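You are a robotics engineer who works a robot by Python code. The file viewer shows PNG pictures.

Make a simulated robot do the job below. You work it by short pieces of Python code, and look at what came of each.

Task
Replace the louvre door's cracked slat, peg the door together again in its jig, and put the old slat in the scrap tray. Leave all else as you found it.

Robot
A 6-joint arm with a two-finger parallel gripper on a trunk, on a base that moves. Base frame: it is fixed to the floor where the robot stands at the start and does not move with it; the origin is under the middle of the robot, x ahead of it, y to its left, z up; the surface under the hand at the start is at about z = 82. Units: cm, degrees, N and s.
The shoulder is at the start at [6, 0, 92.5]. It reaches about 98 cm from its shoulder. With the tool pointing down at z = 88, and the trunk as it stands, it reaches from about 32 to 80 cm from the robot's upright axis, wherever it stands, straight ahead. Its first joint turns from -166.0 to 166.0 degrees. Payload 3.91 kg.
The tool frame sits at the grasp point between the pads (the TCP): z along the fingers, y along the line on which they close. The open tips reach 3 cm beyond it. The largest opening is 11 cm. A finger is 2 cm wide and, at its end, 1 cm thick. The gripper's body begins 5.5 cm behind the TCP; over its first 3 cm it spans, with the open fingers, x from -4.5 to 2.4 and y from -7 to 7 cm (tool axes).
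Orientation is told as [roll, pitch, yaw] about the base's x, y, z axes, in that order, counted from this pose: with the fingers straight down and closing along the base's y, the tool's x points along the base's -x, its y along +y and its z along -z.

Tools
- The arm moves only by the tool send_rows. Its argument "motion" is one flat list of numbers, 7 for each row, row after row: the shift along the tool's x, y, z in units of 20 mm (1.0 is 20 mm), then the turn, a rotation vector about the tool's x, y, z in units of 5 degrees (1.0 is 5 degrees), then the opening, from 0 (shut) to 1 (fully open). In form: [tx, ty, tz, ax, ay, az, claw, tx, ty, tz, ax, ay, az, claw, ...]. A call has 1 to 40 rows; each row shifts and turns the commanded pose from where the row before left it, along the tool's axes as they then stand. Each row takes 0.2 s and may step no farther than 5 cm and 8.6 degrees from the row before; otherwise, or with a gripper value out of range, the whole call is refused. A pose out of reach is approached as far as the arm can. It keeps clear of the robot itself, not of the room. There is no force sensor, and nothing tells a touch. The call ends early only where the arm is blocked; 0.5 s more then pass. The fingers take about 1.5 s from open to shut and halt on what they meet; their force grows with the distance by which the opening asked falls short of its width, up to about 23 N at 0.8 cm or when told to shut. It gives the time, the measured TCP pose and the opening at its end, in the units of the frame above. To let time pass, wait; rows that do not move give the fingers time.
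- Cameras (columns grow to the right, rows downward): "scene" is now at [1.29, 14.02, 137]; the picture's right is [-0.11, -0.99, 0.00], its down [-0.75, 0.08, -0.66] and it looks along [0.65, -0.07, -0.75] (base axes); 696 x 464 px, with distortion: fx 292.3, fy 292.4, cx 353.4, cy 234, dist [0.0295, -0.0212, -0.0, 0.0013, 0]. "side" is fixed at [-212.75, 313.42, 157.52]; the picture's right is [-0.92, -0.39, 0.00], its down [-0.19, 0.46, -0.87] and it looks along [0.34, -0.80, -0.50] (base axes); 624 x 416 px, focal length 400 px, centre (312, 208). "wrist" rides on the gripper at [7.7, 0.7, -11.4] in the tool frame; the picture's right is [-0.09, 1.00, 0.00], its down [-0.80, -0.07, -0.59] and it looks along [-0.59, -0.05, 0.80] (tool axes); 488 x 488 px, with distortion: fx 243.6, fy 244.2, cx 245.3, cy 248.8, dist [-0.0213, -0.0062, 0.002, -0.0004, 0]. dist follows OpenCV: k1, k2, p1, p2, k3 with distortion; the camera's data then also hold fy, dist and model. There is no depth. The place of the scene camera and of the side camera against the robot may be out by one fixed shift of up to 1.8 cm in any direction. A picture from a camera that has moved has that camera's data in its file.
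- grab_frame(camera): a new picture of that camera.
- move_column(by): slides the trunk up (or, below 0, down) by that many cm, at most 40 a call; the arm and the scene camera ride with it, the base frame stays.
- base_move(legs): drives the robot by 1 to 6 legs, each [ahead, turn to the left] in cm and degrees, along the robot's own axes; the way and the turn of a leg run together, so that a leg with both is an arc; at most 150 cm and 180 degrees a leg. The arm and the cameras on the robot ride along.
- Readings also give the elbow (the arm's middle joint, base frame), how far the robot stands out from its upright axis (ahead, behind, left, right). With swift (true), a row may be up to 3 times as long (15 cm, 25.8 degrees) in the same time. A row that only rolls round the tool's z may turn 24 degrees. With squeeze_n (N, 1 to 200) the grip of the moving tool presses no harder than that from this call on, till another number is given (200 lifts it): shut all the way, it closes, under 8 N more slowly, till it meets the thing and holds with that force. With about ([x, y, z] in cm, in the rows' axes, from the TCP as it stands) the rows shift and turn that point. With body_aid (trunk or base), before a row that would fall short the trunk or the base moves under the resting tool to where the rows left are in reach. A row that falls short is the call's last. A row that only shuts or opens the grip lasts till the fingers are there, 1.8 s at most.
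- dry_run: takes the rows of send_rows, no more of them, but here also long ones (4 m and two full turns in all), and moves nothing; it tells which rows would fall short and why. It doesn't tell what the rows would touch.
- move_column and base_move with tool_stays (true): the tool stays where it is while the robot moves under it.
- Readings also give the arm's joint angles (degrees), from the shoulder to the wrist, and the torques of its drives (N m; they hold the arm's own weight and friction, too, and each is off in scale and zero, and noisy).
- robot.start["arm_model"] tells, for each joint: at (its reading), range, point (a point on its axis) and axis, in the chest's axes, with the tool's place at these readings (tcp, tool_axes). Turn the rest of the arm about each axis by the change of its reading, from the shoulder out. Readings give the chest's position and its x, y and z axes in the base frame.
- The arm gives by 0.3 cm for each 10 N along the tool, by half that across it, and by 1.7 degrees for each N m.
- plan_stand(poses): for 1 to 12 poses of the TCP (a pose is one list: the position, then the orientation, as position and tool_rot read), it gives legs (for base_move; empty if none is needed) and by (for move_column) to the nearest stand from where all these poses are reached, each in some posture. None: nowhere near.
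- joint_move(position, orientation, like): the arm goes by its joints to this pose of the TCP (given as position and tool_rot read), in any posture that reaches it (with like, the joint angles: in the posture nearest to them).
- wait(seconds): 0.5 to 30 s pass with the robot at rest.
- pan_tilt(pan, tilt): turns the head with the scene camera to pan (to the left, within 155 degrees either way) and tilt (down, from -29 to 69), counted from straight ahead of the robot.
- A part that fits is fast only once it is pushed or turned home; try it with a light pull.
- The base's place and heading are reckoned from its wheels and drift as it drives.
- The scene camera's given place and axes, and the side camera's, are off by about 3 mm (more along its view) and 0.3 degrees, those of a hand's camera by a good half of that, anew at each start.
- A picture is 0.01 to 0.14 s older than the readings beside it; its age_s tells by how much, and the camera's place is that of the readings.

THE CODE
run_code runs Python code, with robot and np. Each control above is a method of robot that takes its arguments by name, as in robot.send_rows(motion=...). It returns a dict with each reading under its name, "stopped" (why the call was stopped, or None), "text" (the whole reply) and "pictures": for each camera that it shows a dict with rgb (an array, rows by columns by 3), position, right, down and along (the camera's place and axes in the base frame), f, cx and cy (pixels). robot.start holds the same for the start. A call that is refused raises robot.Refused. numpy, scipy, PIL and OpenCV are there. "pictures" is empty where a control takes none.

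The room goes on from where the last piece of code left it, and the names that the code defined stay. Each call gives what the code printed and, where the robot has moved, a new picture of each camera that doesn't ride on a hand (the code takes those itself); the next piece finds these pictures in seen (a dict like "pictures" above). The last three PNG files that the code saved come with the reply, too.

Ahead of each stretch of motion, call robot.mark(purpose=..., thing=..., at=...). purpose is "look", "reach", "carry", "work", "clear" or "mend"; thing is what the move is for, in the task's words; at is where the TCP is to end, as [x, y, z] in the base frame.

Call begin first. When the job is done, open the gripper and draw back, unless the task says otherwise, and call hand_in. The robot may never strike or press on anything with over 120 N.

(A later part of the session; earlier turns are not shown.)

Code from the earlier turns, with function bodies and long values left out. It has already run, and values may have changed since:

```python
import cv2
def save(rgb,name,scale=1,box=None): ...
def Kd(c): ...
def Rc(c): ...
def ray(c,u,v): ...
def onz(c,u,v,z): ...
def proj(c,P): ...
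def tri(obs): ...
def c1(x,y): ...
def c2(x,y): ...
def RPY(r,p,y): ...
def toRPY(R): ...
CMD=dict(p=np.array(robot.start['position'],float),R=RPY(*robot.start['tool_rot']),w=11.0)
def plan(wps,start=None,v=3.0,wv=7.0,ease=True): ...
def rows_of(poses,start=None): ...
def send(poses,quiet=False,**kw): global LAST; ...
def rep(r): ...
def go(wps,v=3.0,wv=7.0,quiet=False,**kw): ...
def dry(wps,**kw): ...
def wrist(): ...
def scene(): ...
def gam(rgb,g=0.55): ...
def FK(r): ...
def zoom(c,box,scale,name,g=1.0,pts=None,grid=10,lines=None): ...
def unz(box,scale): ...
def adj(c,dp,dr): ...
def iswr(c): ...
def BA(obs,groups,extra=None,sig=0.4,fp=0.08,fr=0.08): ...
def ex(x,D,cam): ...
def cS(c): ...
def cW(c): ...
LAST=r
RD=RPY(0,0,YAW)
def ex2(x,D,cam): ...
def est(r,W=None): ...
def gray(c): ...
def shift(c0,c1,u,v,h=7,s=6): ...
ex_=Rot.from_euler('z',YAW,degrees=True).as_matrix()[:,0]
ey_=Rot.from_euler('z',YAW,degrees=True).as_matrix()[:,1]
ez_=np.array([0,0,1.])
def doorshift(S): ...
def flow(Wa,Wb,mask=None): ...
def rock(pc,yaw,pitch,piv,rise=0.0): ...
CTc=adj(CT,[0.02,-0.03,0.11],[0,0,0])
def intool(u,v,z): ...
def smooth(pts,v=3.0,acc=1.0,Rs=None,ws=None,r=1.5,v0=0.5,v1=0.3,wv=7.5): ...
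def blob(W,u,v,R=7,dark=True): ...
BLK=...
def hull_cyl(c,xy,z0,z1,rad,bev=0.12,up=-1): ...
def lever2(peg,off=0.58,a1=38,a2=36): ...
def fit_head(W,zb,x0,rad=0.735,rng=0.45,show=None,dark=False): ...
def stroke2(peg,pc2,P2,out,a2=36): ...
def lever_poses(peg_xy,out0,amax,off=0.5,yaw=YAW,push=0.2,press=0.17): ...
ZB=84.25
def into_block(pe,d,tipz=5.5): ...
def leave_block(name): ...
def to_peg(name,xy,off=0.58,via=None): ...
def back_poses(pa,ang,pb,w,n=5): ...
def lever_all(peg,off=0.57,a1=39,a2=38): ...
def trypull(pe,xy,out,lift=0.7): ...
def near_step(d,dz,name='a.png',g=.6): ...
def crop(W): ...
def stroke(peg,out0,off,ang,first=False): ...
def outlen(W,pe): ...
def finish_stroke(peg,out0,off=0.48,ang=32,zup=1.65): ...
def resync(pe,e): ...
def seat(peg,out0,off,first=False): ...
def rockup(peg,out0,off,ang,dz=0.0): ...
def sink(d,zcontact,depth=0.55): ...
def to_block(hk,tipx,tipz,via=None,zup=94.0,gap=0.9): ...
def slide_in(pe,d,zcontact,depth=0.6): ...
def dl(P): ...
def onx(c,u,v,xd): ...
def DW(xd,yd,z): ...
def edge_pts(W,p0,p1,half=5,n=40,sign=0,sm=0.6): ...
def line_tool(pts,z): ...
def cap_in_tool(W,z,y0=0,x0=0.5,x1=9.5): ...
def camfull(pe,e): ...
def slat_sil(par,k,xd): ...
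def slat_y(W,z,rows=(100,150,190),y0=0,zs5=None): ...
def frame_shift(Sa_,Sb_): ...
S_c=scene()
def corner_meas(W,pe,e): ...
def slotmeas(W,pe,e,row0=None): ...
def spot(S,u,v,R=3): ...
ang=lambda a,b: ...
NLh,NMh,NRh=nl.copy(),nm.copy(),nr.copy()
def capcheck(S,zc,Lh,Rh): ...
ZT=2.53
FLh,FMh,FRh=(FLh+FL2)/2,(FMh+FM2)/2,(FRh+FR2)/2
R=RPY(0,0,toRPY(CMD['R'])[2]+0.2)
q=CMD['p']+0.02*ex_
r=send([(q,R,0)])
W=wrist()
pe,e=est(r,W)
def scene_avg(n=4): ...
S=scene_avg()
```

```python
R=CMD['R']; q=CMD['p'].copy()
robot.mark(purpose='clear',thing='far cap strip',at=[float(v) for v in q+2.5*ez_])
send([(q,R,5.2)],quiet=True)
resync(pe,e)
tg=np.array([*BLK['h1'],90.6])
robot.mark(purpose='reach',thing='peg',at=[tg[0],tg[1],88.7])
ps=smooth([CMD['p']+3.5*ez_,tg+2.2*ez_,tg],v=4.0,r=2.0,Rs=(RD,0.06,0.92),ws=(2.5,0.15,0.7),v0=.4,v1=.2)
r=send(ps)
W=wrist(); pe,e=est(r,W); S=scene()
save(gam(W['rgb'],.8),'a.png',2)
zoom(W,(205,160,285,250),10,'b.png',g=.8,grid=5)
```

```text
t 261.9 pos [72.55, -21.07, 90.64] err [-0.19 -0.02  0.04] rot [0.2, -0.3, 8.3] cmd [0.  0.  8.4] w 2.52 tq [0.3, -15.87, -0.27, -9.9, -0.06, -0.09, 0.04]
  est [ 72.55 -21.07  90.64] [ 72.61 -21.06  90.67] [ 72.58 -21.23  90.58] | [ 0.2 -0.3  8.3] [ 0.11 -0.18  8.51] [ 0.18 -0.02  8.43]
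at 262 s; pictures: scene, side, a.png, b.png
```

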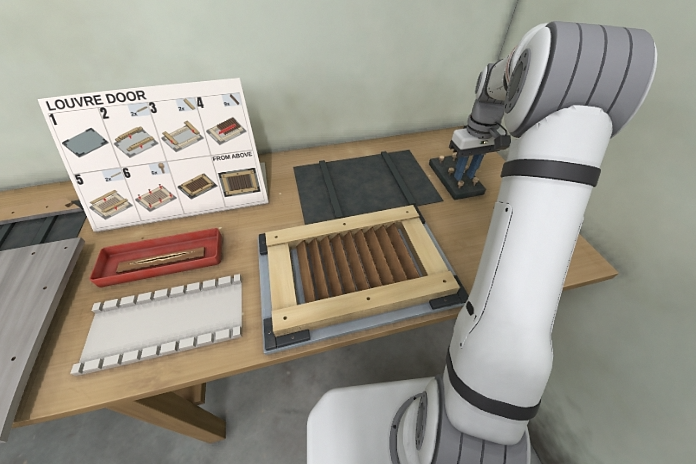

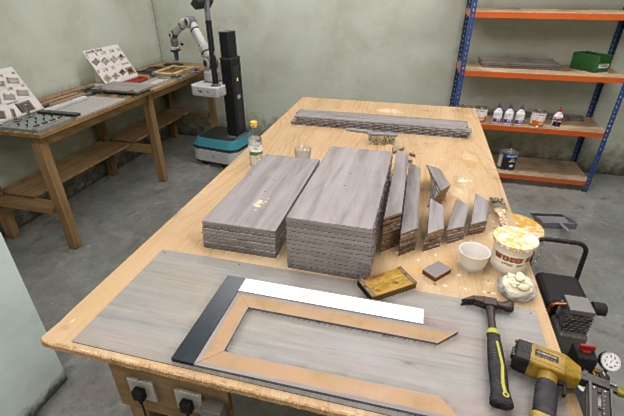

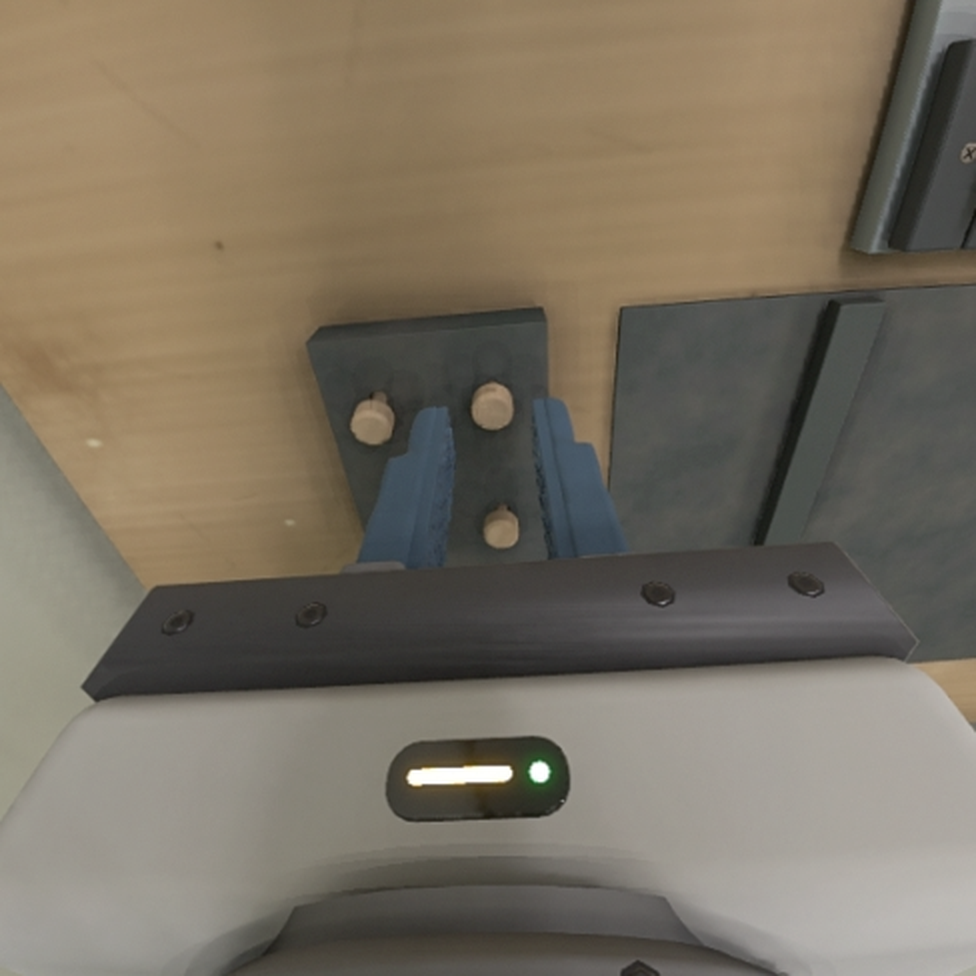

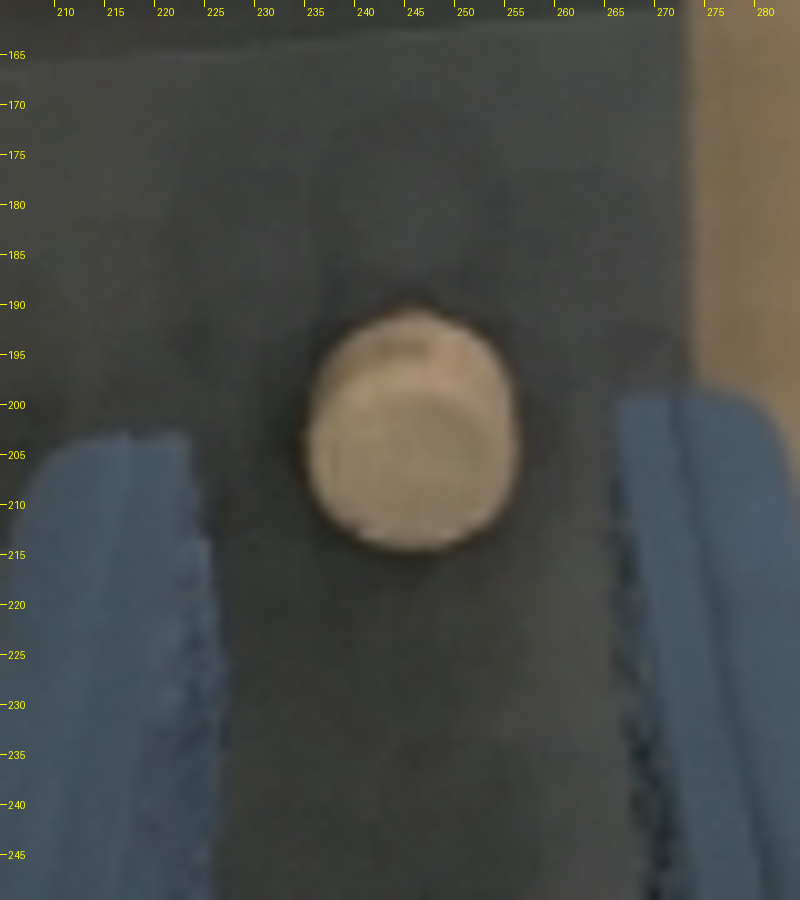

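```python
S=scene_avg()
capcheck(S,86.5,NLh,NRh); capcheck(S,86.5,FLh,FRh)
c=cS(S)
print('mid', (dl(onz(c,*spot(S,*proj(c,[*NMh[:2],86.5])[0]),86.5))-dl(NMh))[:2], (dl(onz(c,*spot(S,*proj(c,[*FMh[:2],86.5])[0]),86.5))-dl(FMh))[:2])
Scaps=S
zoom(S,(425,145,495,205),14,'a.png',g=.8,grid=5,pts=[proj(c,[*BLK[k],z])[0] for k in BLK for z in (ZB,86.3)])
zoom(S_c,(425,145,495,205),14,'b.png',g=.8,grid=5,pts=[proj(cS(S_c),[*BLK[k],z])[0] for k in BLK for z in (ZB,86.3)])
cw=camfull(pe,e)
zoom(W,(165,175,285,285),8,'c.png',g=.8,grid=10,pts=[proj(cw,[*BLK[k],z])[0] for k in BLK for z in (ZB,86.3)])
```

```text
cap-hole minus frame-hole (door xy): left [-0.04 -0.01] right [-0.05  0.  ] mean [-0.05 -0.  ] yaw -0.02
cap-hole minus frame-hole (door xy): left [-0.11  0.04] right [0.08 0.05] mean [-0.01  0.04] yaw 0.34
mid [-0.04  0.  ] [-0.05 -0.04]
at 262 s; pictures: a.png, b.png, c.png
```

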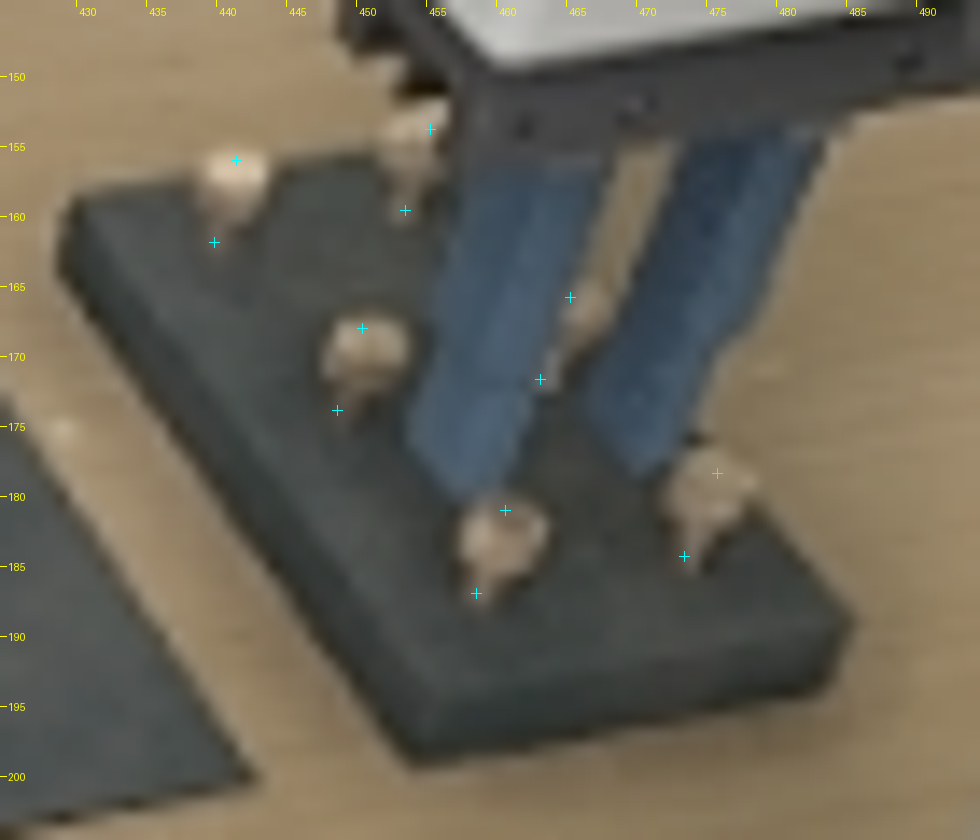

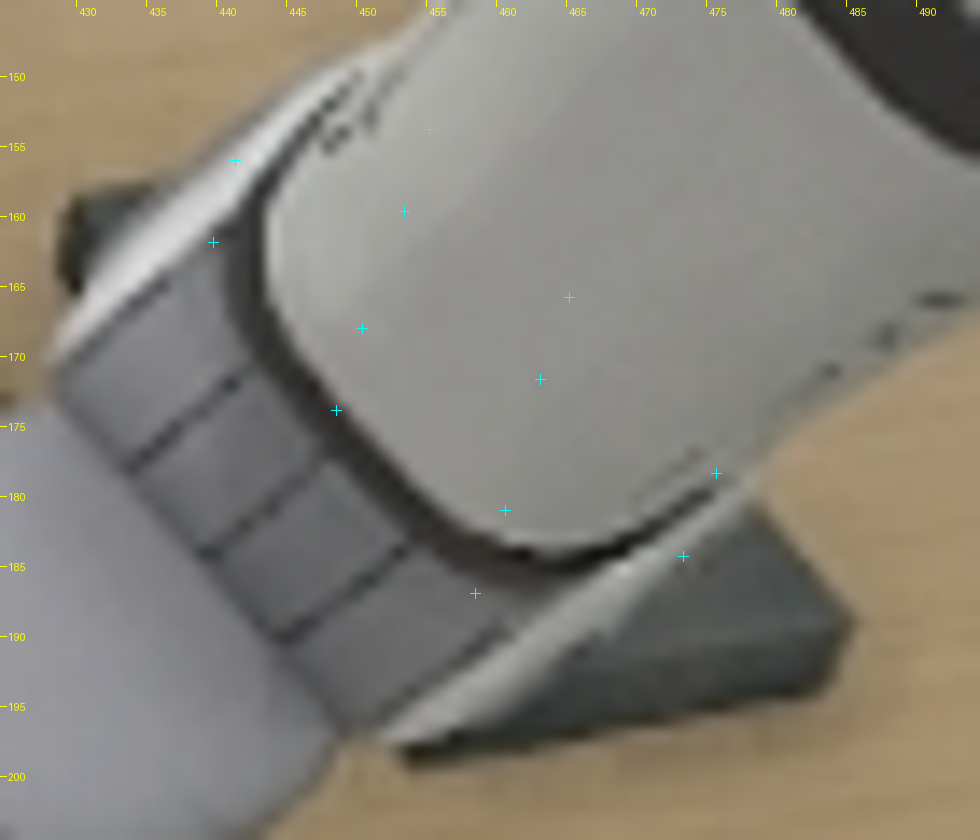

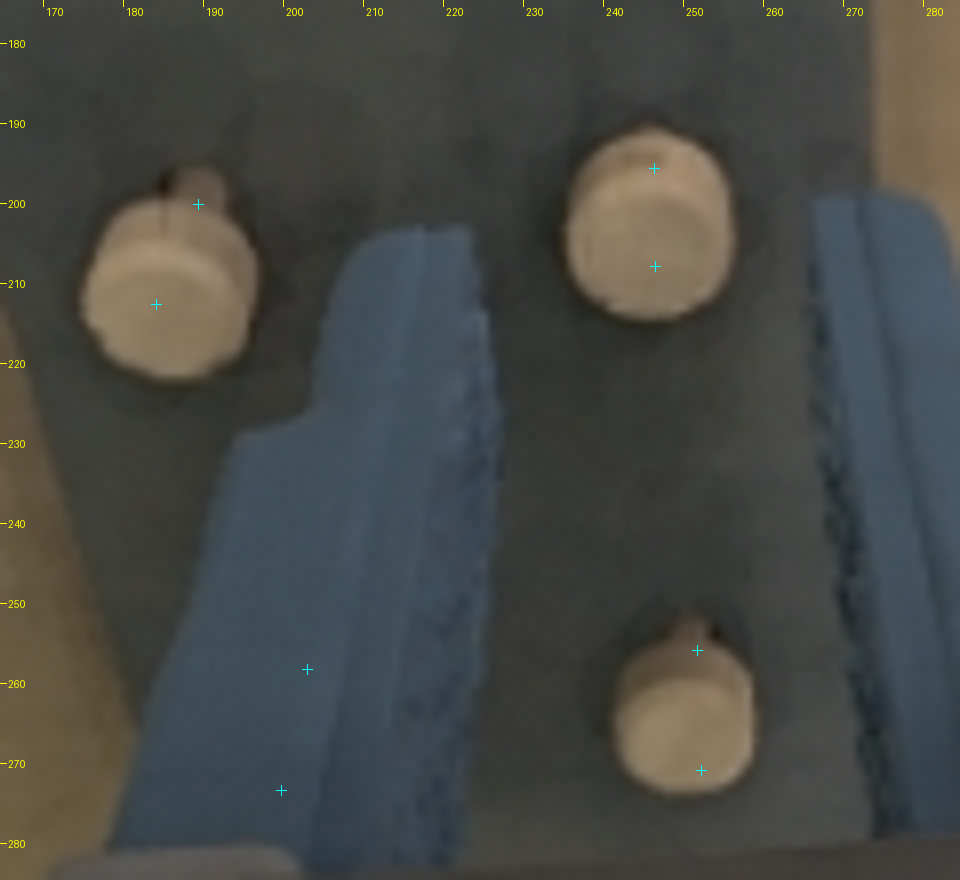

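```python
def head_sil(W,u,v,R=16):
    I=np.asarray(W['rgb']).astype(np.float32); u0,v0=int(u),int(v)
    p=I[v0-R:v0+R+1,u0-R:u0+R+1]; p=cv2.resize(p,None,fx=6,fy=6,interpolation=cv2.INTER_CUBIC)
    m=((p[...,0]>(np.percentile(p[...,0],20)+np.percentile(p[...,0],88))/2)&(p[...,0]>p[...,2]*1.1)).astype(np.uint8)
    k=int(R*3.3)|1; m=cv2.morphologyEx(m,cv2.MORPH_OPEN,cv2.getStructuringElement(cv2.MORPH_ELLIPSE,(k,k)))
    n,lab=cv2.connectedComponents(m); yy,xx=np.nonzero(lab==lab[lab.shape[0]//2,lab.shape[1]//2])
    return np.array([u0-R+(xx.mean()+.5)/6-.5,v0-R+(yy.mean()+.5)/6-.5]),(np.ptp(xx)/6,np.ptp(yy)/6)
for k,w_,s_ in (('h1',(246,202.7),(460.4,183.0)),('h2',(185.7,210.7),(475.3,179.7)),('h3',(250.3,264.2),(450.6,170))):
    uv,sz=head_sil(W,*w_); P,res=tri([(cw,*uv),(c,*s_)]); print(k,uv,sz,P,res,BLK[k], 'tool',RPY(*e).T@(P-pe))
for z in (85.5,85.7,85.9): print(z,intool(*head_sil(W,246,202.7)[0],pe[2]-z))
```

```text
h1 [246.05 202.76] (np.float64(20.333333333333332), np.float64(23.0)) [ 72.62 -21.09  85.72] [array([-0.1, -0.1]), array([-0., -0.])] [ 72.74 -21.05] tool [-0.03  0.01  4.91]
h2 [185.86 210.46] (np.float64(21.0), np.float64(22.5)) [ 73.41 -25.5   85.84] [array([-0.4, -0.4]), array([-0.1, -0.1])] [ 73.37 -25.5 ] tool [-0.17 -4.47  4.78]
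h3 [250.94 265.44] (np.float64(16.666666666666668), np.float64(17.0)) [ 78.5  -20.32  85.74] [array([-0.1, -0.3]), array([-0. , -0.1])] [ 78.66 -20.19] tool [-5.96 -0.09  4.9 ]
85.5 [-0.15  0.    5.13]
85.7 [-0.05  0.01  4.93]
85.9 [0.05 0.02 4.73]
at 262 s; pictures: none, as the robot has not moved
```

```python
ZH=85.75
def grip_peg(pe,e,hx,z=88.52):
    resync(pe,e)
    tg=pe+RPY(*e)@[hx[0]*.8,hx[1]*.8,0]; tg[2]=z
    ps=smooth([tg],v=1.1,Rs=(RD,),ws=(2.0,0,1),v0=.4,v1=.25)
    r=send(ps+[(tg,RD,0)])
    W=wrist(); p2,e2=est(r,W)
    return W,p2,e2
W,pe,e=grip_peg(pe,e,[-0.03,0.01])
zoom(W,(220,180,275,240),16,'a.png',g=.7,grid=5); Wp0=W; Pp0=(pe,e)
```

```text
t 263.4 pos [72.69, -20.87, 88.34] err [ 0.09  0.24 -0.18] rot [-0.4, 0.0, 8.4] cmd [0.  0.  8.4] w 1.4 tq [-0.36, -16.5, -0.36, -8.85, 0.1, 0.0, 0.09]
  est [ 72.69 -20.87  88.34] [ 72.79 -20.77  88.44] [ 72.67 -20.95  88.37] | [-0.4  0.   8.4] [-0.4  -0.01  8.5 ] [-0.31  0.24  8.43]
at 263 s; pictures: scene, side, a.png
```

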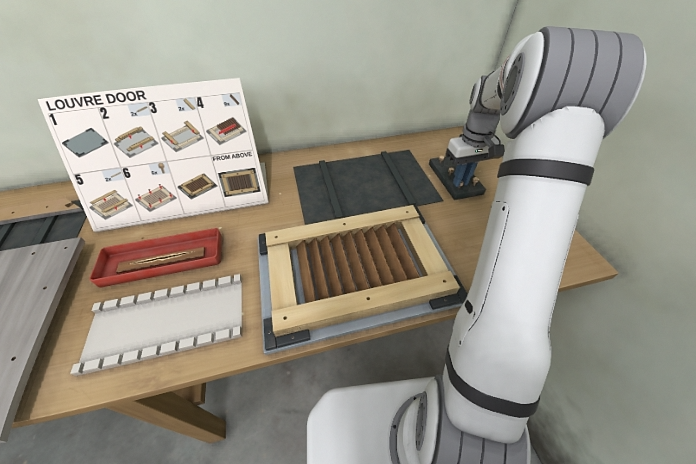

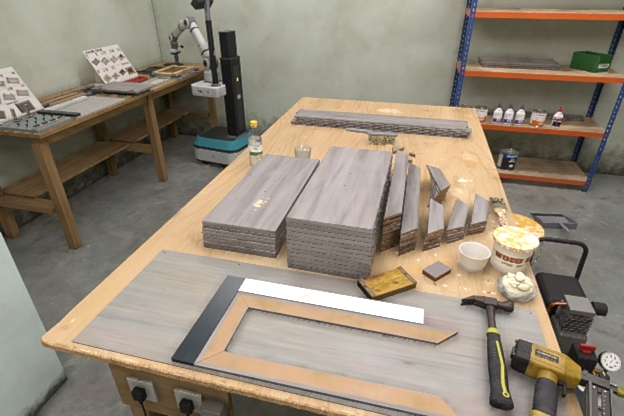

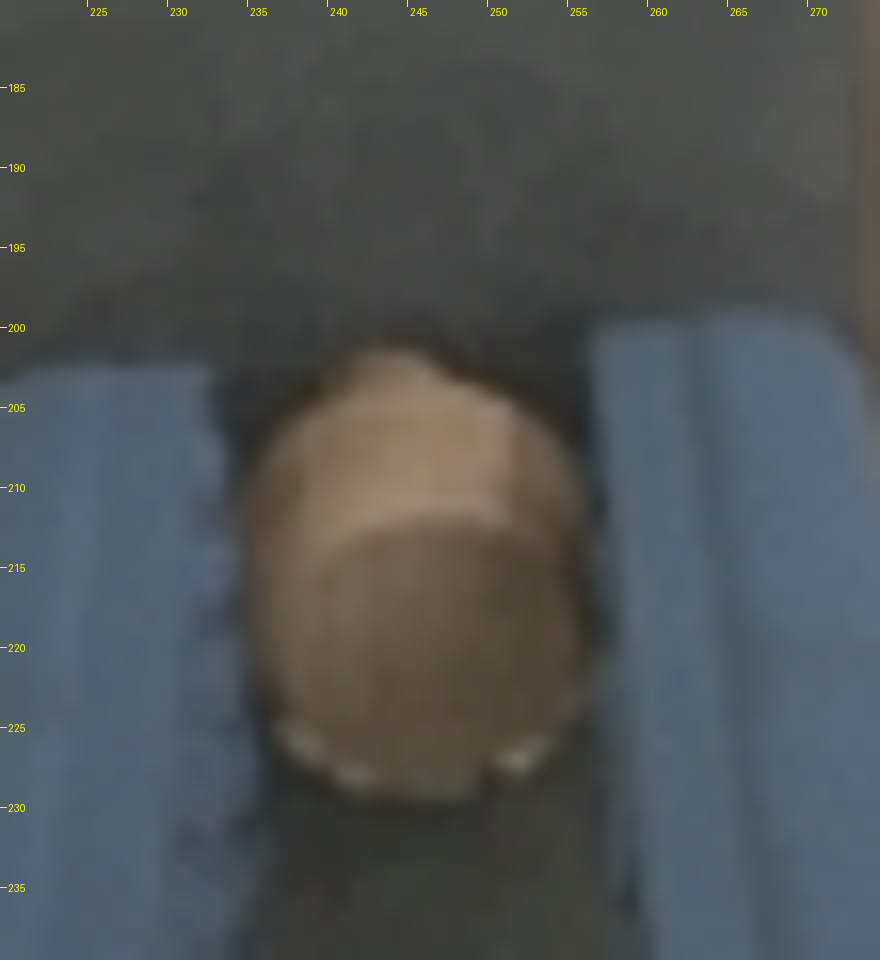

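```python
def carry_peg(pe,xy,name,tipz,tipx=0.0,gap=0.9,dy=0.0):
    t=np.array([xy[0],xy[1],0])-RD@[tipx,0,0]; zh=86.5+tipz+gap
    robot.mark(purpose='carry',thing=name,at=[float(t[0]),float(t[1]),89.5])
    p0=CMD['p'].copy()+dy*ey_
    first=[(p0+0.4*ez_,RD,0),(p0+1.1*ez_,RD,0),(p0+2.1*ez_,RD,0)]
    keep=dict(CMD); CMD['p']=first[-1][0]; CMD['w']=0
    ps=smooth([np.array([p0[0],p0[1],94.6]),t+(zh+1.3)*ez_,t+zh*ez_],v=4.2,r=1.6,v0=1.1,v1=0.15,Rs=(RD,))
    CMD.update(keep)
    r=send(first+ps); W=wrist(); p2,e2=est(r,W)
    zoom(W,(225,175,270,240),15,'a.png',g=.9,grid=5,pts=[proj(CTc,[0,0,z])[0] for z in (tipz,p2[2]-86.5)])
    return W,p2,e2
W,pe,e=carry_peg(pe,(60.3,11.65),'peg',5.73,dy=-0.1)
save(gam(W['rgb'],.9),'b.png',2)
```

```text
t 267.0 pos [60.41, 11.66, 92.89] err [ 0.11  0.01 -0.24] rot [0.0, 0.3, 8.5] cmd [0.  0.  8.4] w 1.39 tq [0.6, -11.23, 0.04, -8.85, 0.12, -0.1, 0.06]
  est [60.41 11.66 92.89] [60.39 11.74 92.84] [60.31 11.74 92.83] | [0.  0.3 8.5] [-0.03  0.29  8.5 ] [0.05 0.45 8.38]
at 267 s; pictures: scene, side, a.png, b.png
```

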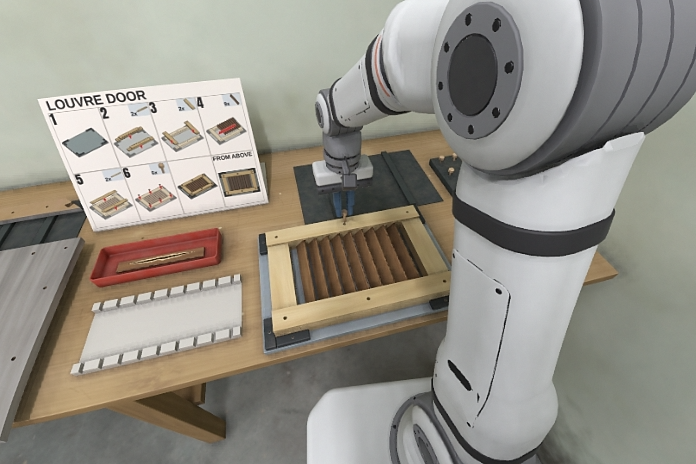

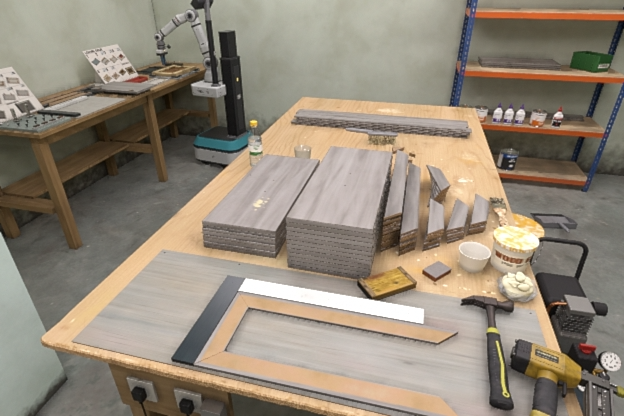

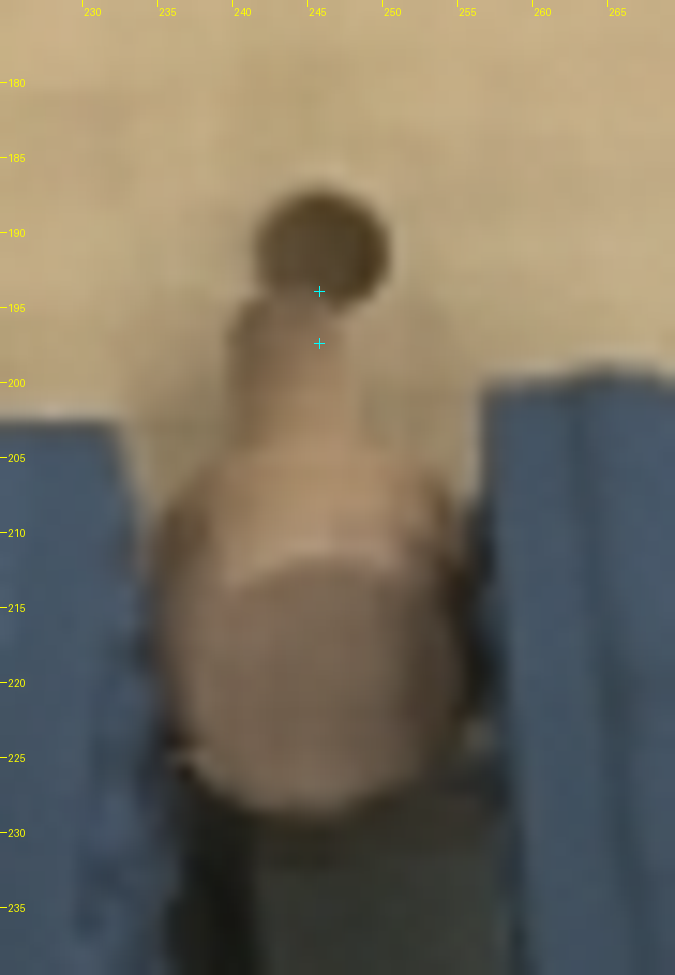

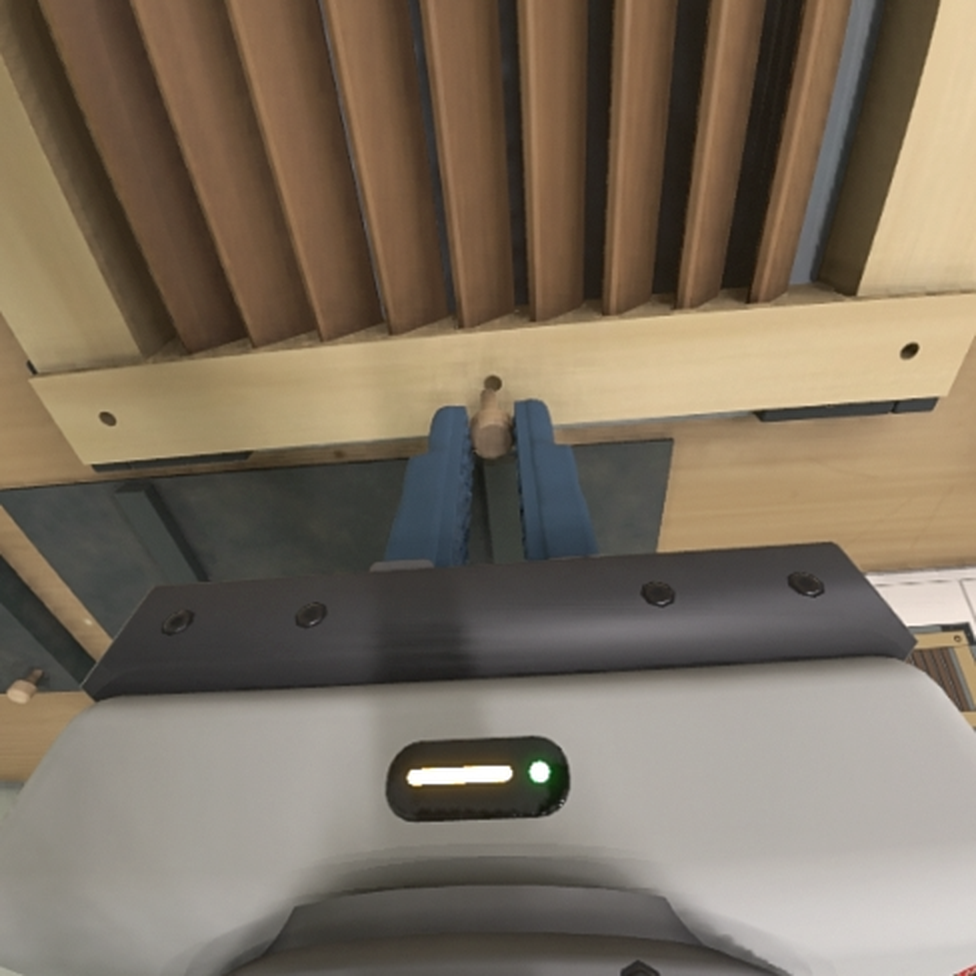

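```python
def wrist_avg(n=3):
    Ws=[wrist() for i in range(n)]; W=dict(Ws[-1]); W['rgb']=np.mean([np.asarray(s_['rgb'],float) for s_ in Ws],0).round().astype(np.uint8); return W
def shank(W,rows):
    I=np.asarray(W['rgb']).astype(np.float32); ch=I[...,1]/(I[...,0]+1)
    out=[]
    for v in rows:
        g=cv2.resize(I[v:v+1,232:260,1],None,fx=10,fy=1,interpolation=cv2.INTER_CUBIC)[0]; uu=232+(np.arange(len(g))+.5)/10-.5
        d=g[8:]-g[:-8]; uc=uu[4:-4]
        m=(uc>237.5)&(uc<244.5); l=uc[m][np.argmin(d[m])]; m=(uc>246)&(uc<253.5); r_=uc[m][np.argmax(d[m])]
        out.append((v,round(l,1),round(r_,1),round((l+r_)/2,1)))
    return out
W=wrist_avg(); print(shank(W,range(196,204)))
b=blob(W,246,191,R=6); print(b,intool(b[0],b[1],pe[2]-86.5))
def contrast(W,box,scale,name,pts=None):
    im=np.asarray(W['rgb']).astype(np.float32); p=im[box[1]:box[3],box[0]:box[2]]; lo,hi=p.min(),p.max()
    zoom(dict(rgb=np.clip((im-lo)/(hi-lo)*255,0,255).astype(np.uint8)),box,scale,name,g=1,grid=2,pts=pts)
contrast(W,(234,184,258,208),36,'a.png')
S=scene_avg(); zoom(S,(330,195,362,232),24,'b.png',g=.9,grid=5)
```

```text
[(196, np.float64(240.2), np.float64(247.2), np.float64(243.6)), (197, np.float64(239.6), np.float64(247.4), np.float64(243.5)), (198, np.float64(239.8), np.float64(247.4), np.float64(243.6)), (199, np.float64(239.8), np.float64(247.4), np.float64(243.6)), (200, np.float64(239.6), np.float64(247.4), np.float64(243.5)), (201, np.float64(239.8), np.float64(247.2), np.float64(243.6)), (202, np.float64(240.0), np.float64(249.6), np.float64(244.8)), (203, np.float64(239.8), np.float64(249.8), np.float64(244.8))]
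[246.05 191.23   4.16] [0.22 0.03 6.35]
at 267 s; pictures: a.png, b.png
```

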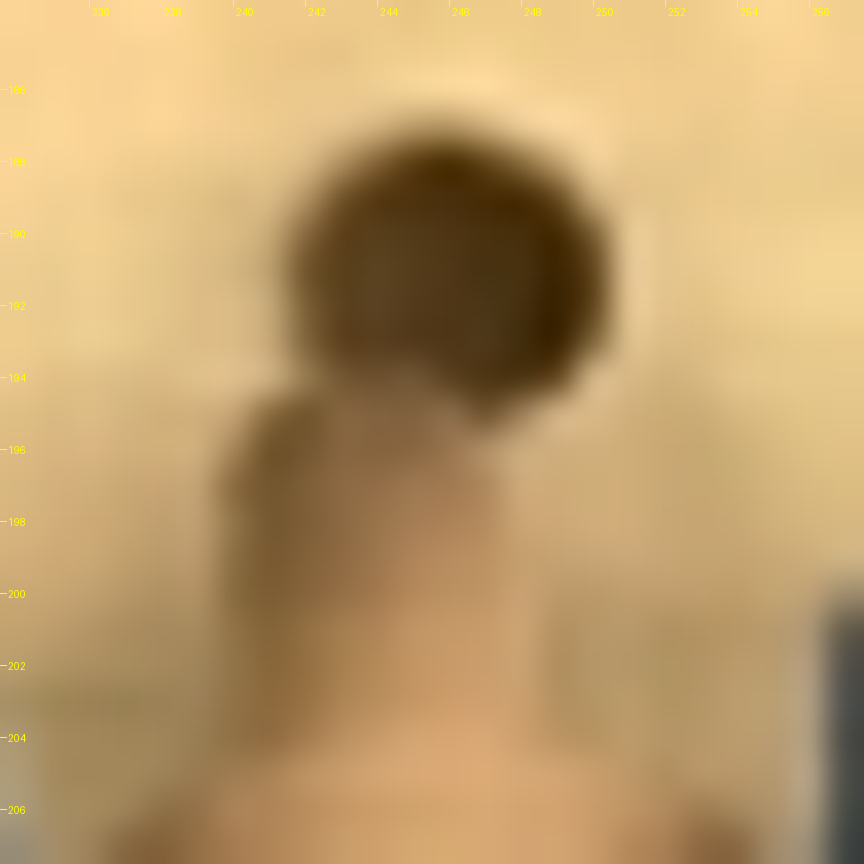

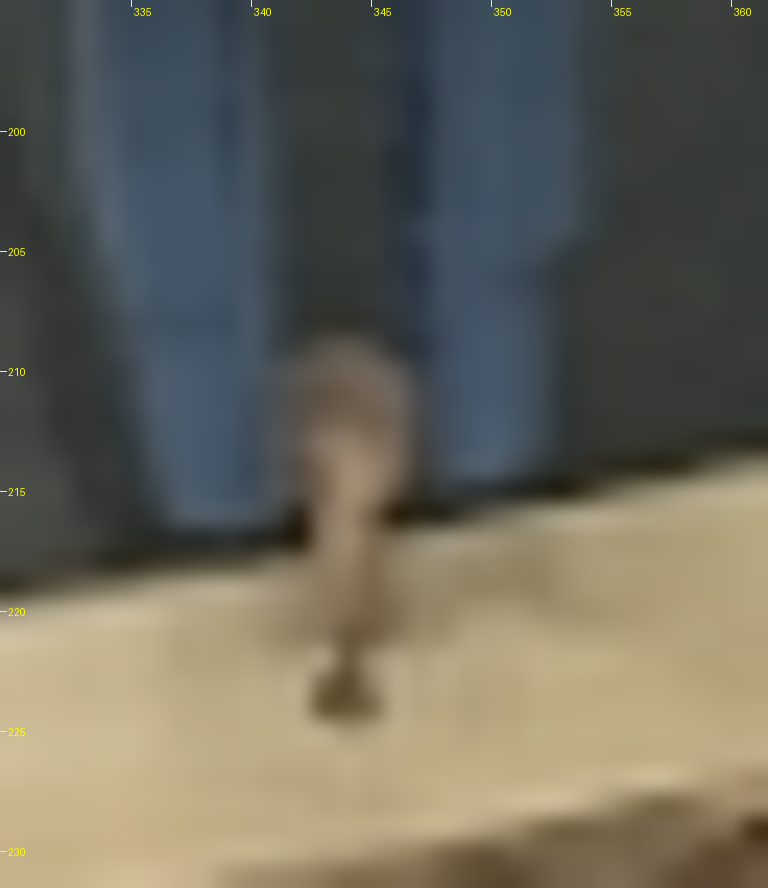

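```python
def step(d,dz):
    q=CMD['p']+RD@[d[0],d[1],0]
    r=send([(q-dz*0.5*ez_,RD,0),(q-dz*ez_,RD,0)]); W=wrist_avg(); pe,e=est(r,W)
    contrast(W,(234,184,258,208),36,'a.png',pts=[proj(CTc,[TIP[0],TIP[1],pe[2]-86.5])[0]]); return W,pe,e
TIP=intool(243.7,197.2,5.73); print(TIP)
W,pe,e=step((0.15,0.13),0.3)
```

```text
[ 0.03 -0.16  5.73]
t 267.7 pos [60.35, 11.95, 92.49] err [ 0.22  0.19 -0.34] rot [0.0, 0.3, 8.4] cmd [0.  0.  8.4] w 1.39 tq [-0.02, -10.82, -0.24, -8.93, -0.05, -0.06, 0.05]
  est [60.35 11.95 92.49] [60.31 11.96 92.59] [60.24 11.91 92.53] | [0.  0.3 8.4] [-0.02  0.19  8.4 ] [0.19 0.42 8.33]
at 268 s; pictures: scene, side, a.png
```

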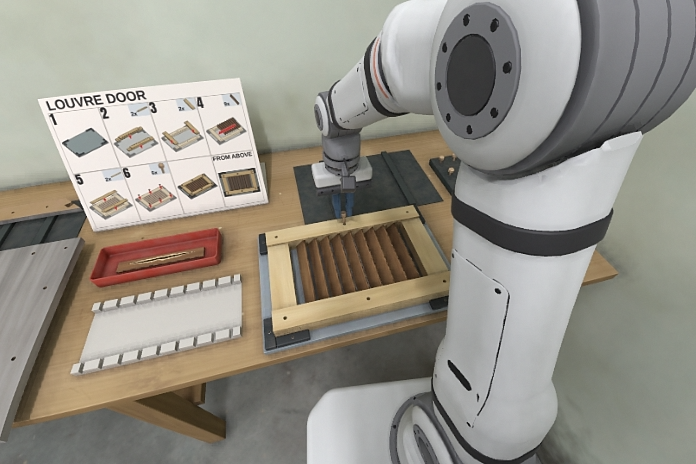

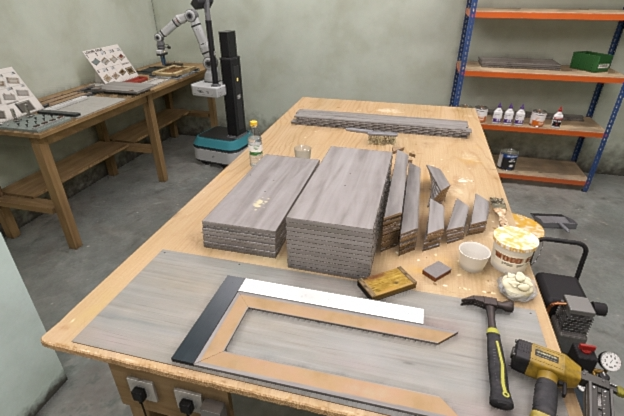

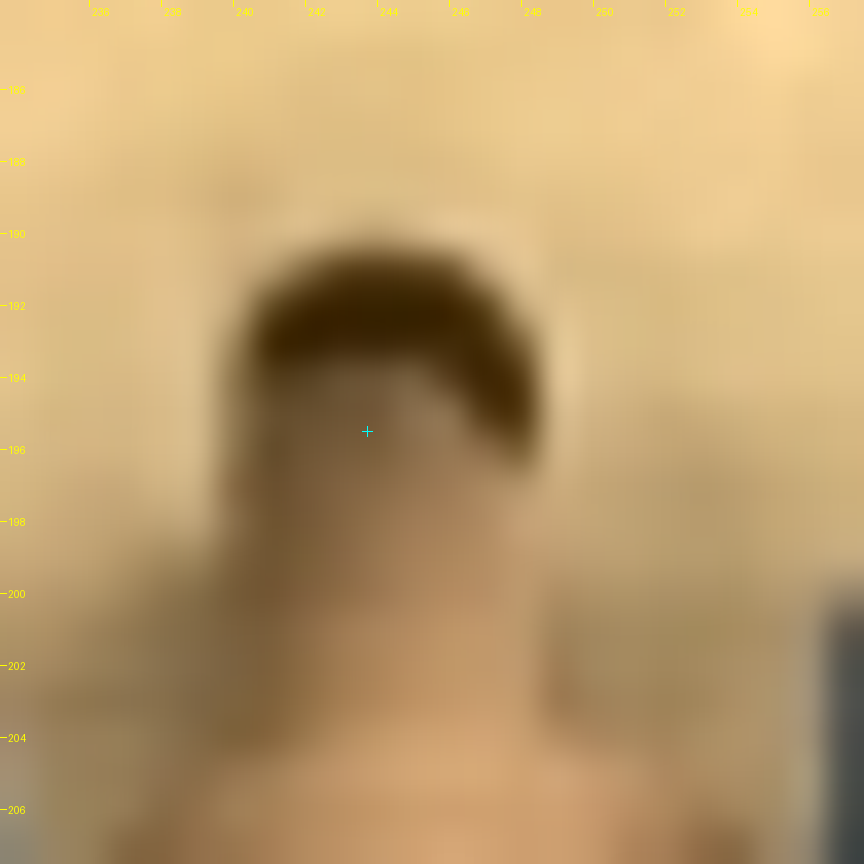

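```python
def down(d,dz,pe,st=0.3,show=True):
    q0=CMD['p'].copy(); q=q0+RD@[d[0],d[1],0]; n=max(1,int(np.ceil(dz/st)))
    ps=[(q0+(q-q0)*min(1,(i+1)/max(1,min(n,1)))-dz*(i+1)/n*ez_,RD,0) for i in range(n)]
    r=send(ps); W=wrist_avg(); p2,e2=est(r,W)
    print('sank',round(pe[2]-p2[2],2),'of',dz,' tip depth',round(86.5+TIP[2]-p2[2],2),'tq',np.round(r['torques'] if 'torques' in r else 0,1))
    if show: contrast(W,(228,184,264,232),18,'a.png')
    return W,p2,e2
print([k for k in LAST.keys()])
W,pe,e=down((0.05,0.02),0.78,pe)
```

```text
['stopped', 'text', 't', 'position', 'tool_rot', 'width', 'joint angles', 'joint torques', 'elbow', "joints allow a turn about the tool's z of", 'trunk travel left (down, up)', 'robot x, y, heading', 'stands out', 'chest position', 'chest axes', 'head pan, tilt', 'pictures']
t 268.6 pos [60.23, 11.92, 91.84] err [ 0.15  0.15 -0.21] rot [0.0, 0.3, 8.5] cmd [0.  0.  8.4] w 1.39 tq [-0.01, -10.6, -0.19, -8.5, -0.03, -0.07, 0.07]
  est [60.23 11.92 91.84] [60.19 11.93 91.88] [60.21 11.81 91.78] | [0.  0.3 8.5] [-0.04  0.29  8.4 ] [0.06 0.35 8.46]
sank 0.7 of 0.78  tip depth 0.4 tq 0
at 269 s; pictures: scene, side, a.png
```

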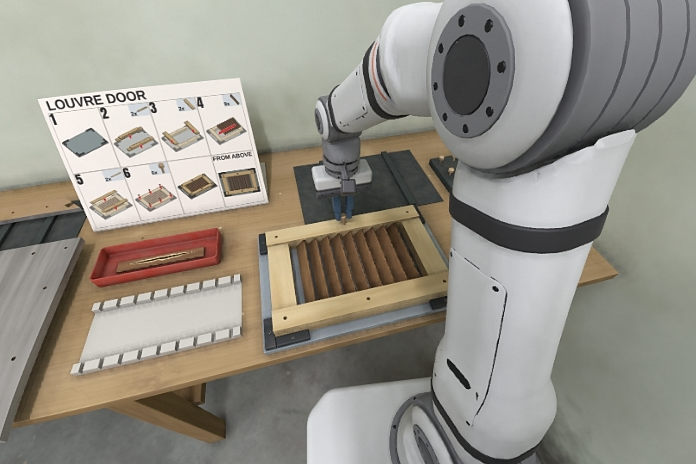

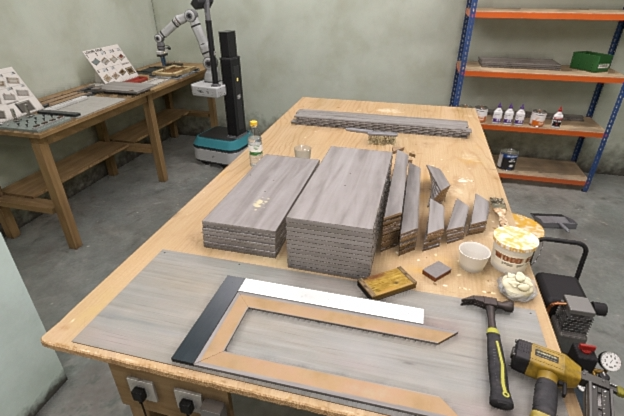

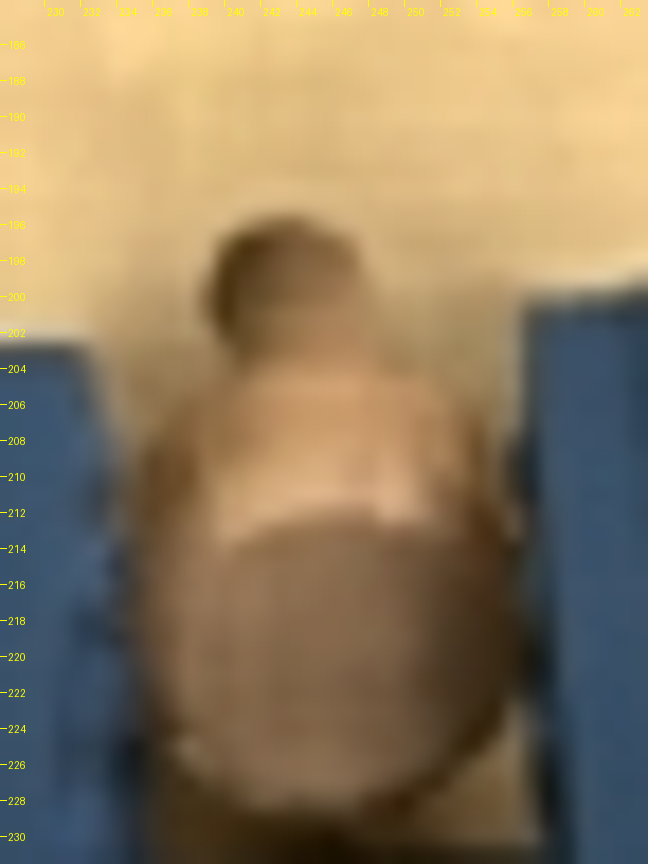

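```python
def down(d,dz,pe,st=0.3,show=True,spread=False):
    q0=CMD['p'].copy(); q=q0+RD@[d[0],d[1],0]; n=max(1,int(np.ceil(dz/st)))
    ps=[(q0+(q-q0)*((i+1)/n if spread else 1)-dz*(i+1)/n*ez_,RD,0) for i in range(n)]
    r=send(ps); W=wrist_avg(); p2,e2=est(r,W)
    print('sank',round(pe[2]-p2[2],2),'of',dz,' tip depth',round(86.5+TIP[2]-p2[2],2))
    if show: contrast(W,(228,184,264,236),16,'a.png')
    return W,p2,e2
W,pe,e=down((-0.02,-0.03),0.75,pe)
```

```text
t 269.5 pos [60.28, 11.98, 91.18] err [ 0.18  0.24 -0.12] rot [-0.1, 0.0, 8.4] cmd [0.  0.  8.4] w 1.39 tq [-0.41, -9.95, -0.17, -6.72, 0.18, 0.08, 0.08]
  est [60.28 11.98 91.18] [60.24 11.91 91.17] [60.24 11.85 91.14] | [-0.1  0.   8.4] [-0.09  0.08  8.36] [0.04 0.16 8.31]
sank 0.67 of 0.75  tip depth 1.07
at 270 s; pictures: scene, side, a.png
```

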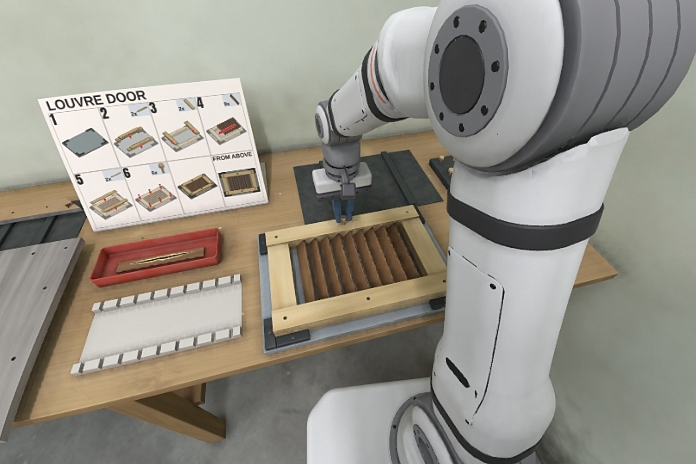

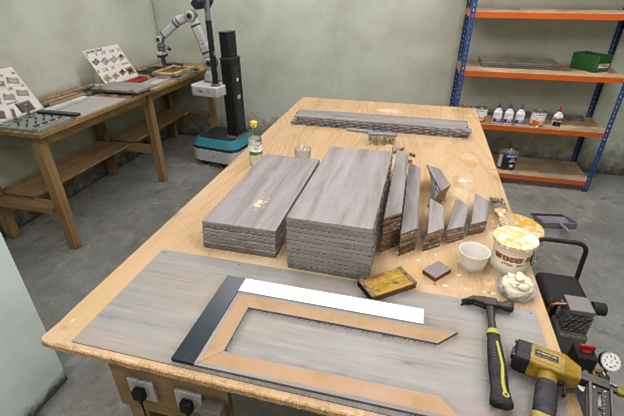

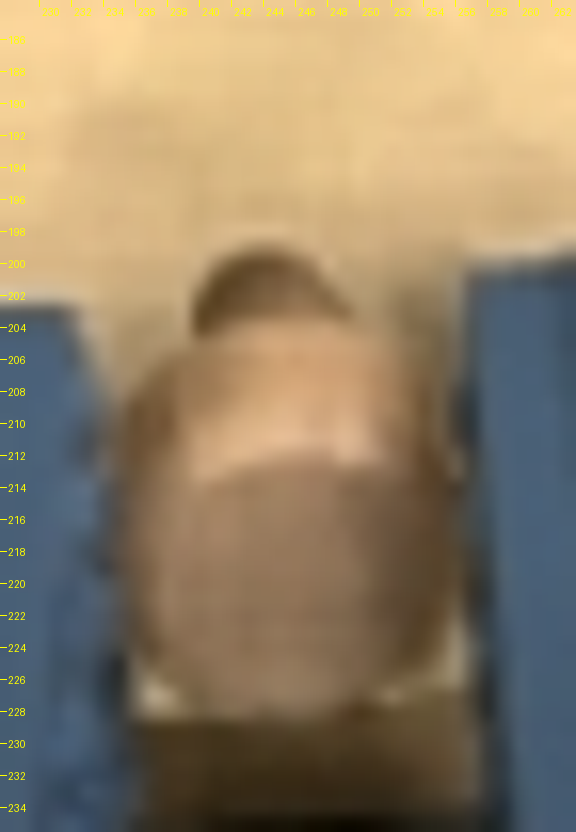

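```python
robot.mark(purpose='work',thing='peg',at=[60.27,11.75,89.5])
W,pe,e=down((0.0,-0.13),2.15,pe,st=0.4,spread=True)
S=scene_avg(); zoom(S,(330,200,362,237),22,'b.png',g=.9,grid=5)
print(CMD['p'])
```

```text
t 271.0 pos [60.31, 11.85, 89.52] err [0.19 0.24 0.37] rot [0.0, 0.0, 8.4] cmd [0.  0.  8.4] w 1.39 tq [0.27, -6.99, -0.35, -4.55, 0.11, -0.16, 0.06]
  est [60.31 11.85 89.52] [60.23 11.82 89.62] [60.36 11.67 89.47] | [0.  0.  8.4] [-0.01  0.09  8.4 ] [0.01 0.25 8.4 ]
sank 1.63 of 2.15  tip depth 2.7
[60.12 11.61 89.15]
at 271 s; pictures: scene, side, a.png, b.png
```

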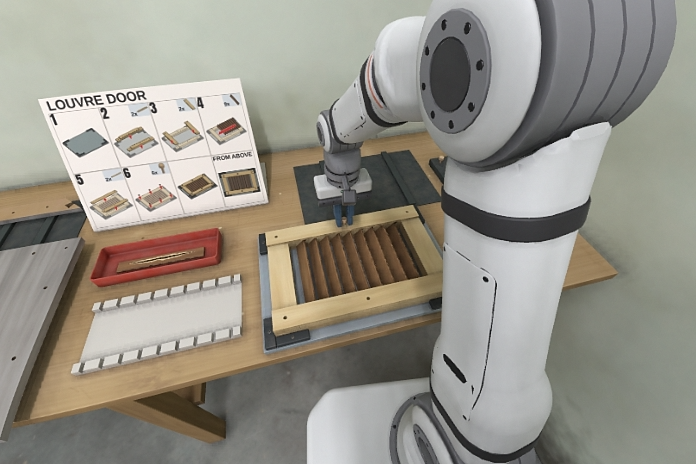

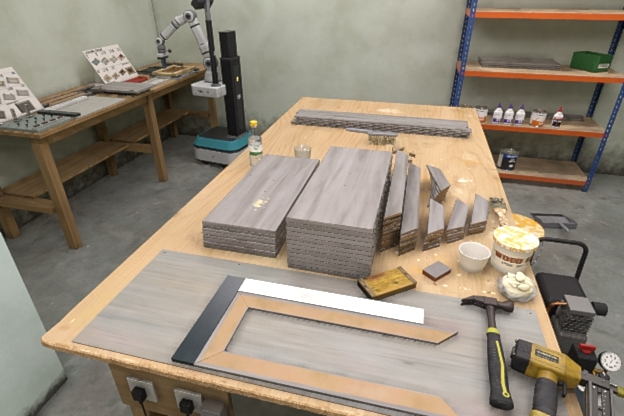

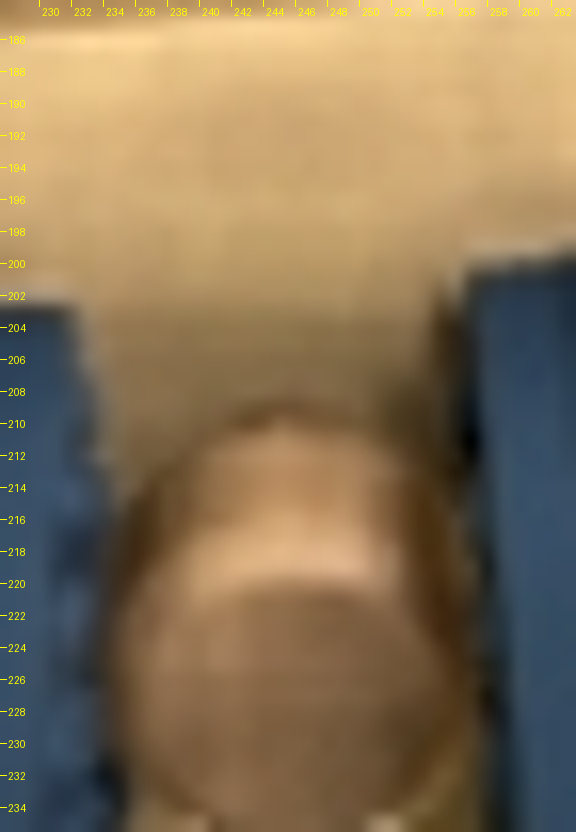

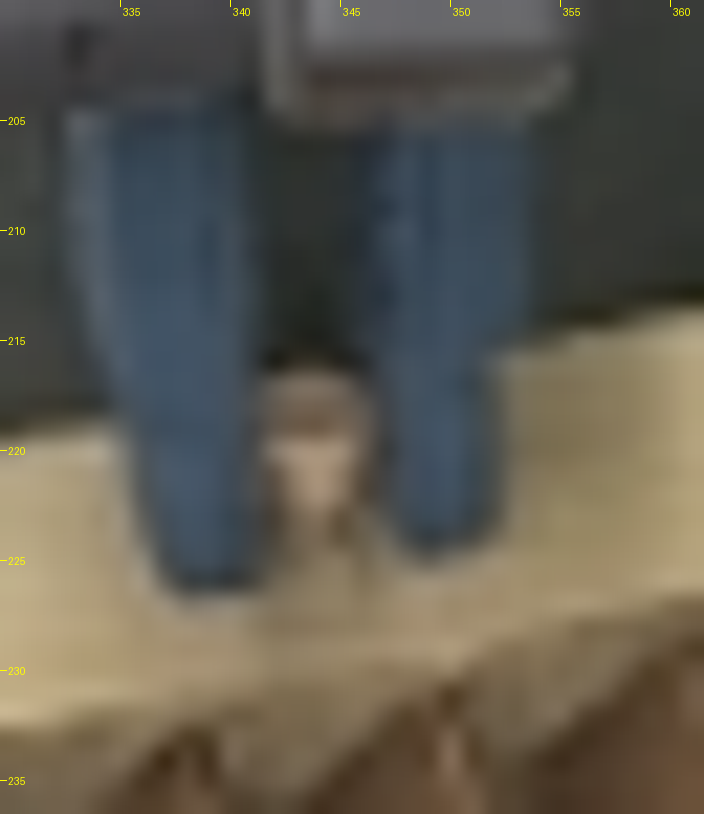

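```python
q=CMD['p'].copy(); off=pe[2]-0.55-q[2]   # free-air offset of actual from commanded height
zfree=-0.2
def Z(z): return np.array([q[0],q[1],z-zfree])
r=send([(Z(89.55),RD,0),(Z(89.55),RD,2.0),(Z(90.3),RD,2.0),(Z(91.2),RD,2.0),(Z(91.6),RD,1.8)])
W=wrist_avg(); pe,e=est(r,W)
contrast(W,(222,180,270,236),14,'a.png')
S=scene_avg(); zoom(S,(330,200,362,237),22,'b.png',g=.9,grid=5,pts=[proj(cS(S),[*FMh[:2],z])[0] for z in (86.5,87.28,88.2)])
```

```text
t 273.0 pos [60.35, 11.77, 91.69] err [ 0.23  0.16 -0.11] rot [0.0, 0.0, 8.4] cmd [0.  0.  8.4] w 1.75 tq [0.16, -10.48, -0.24, -9.11, -0.02, -0.02, 0.08]
  est [60.35 11.77 91.69] [60.24 11.98 91.64] [60.33 11.73 91.63] | [0.  0.  8.4] [-0.01  0.09  8.5 ] [-0.07  0.12  8.4 ]
at 273 s; pictures: scene, side, a.png, b.png
```

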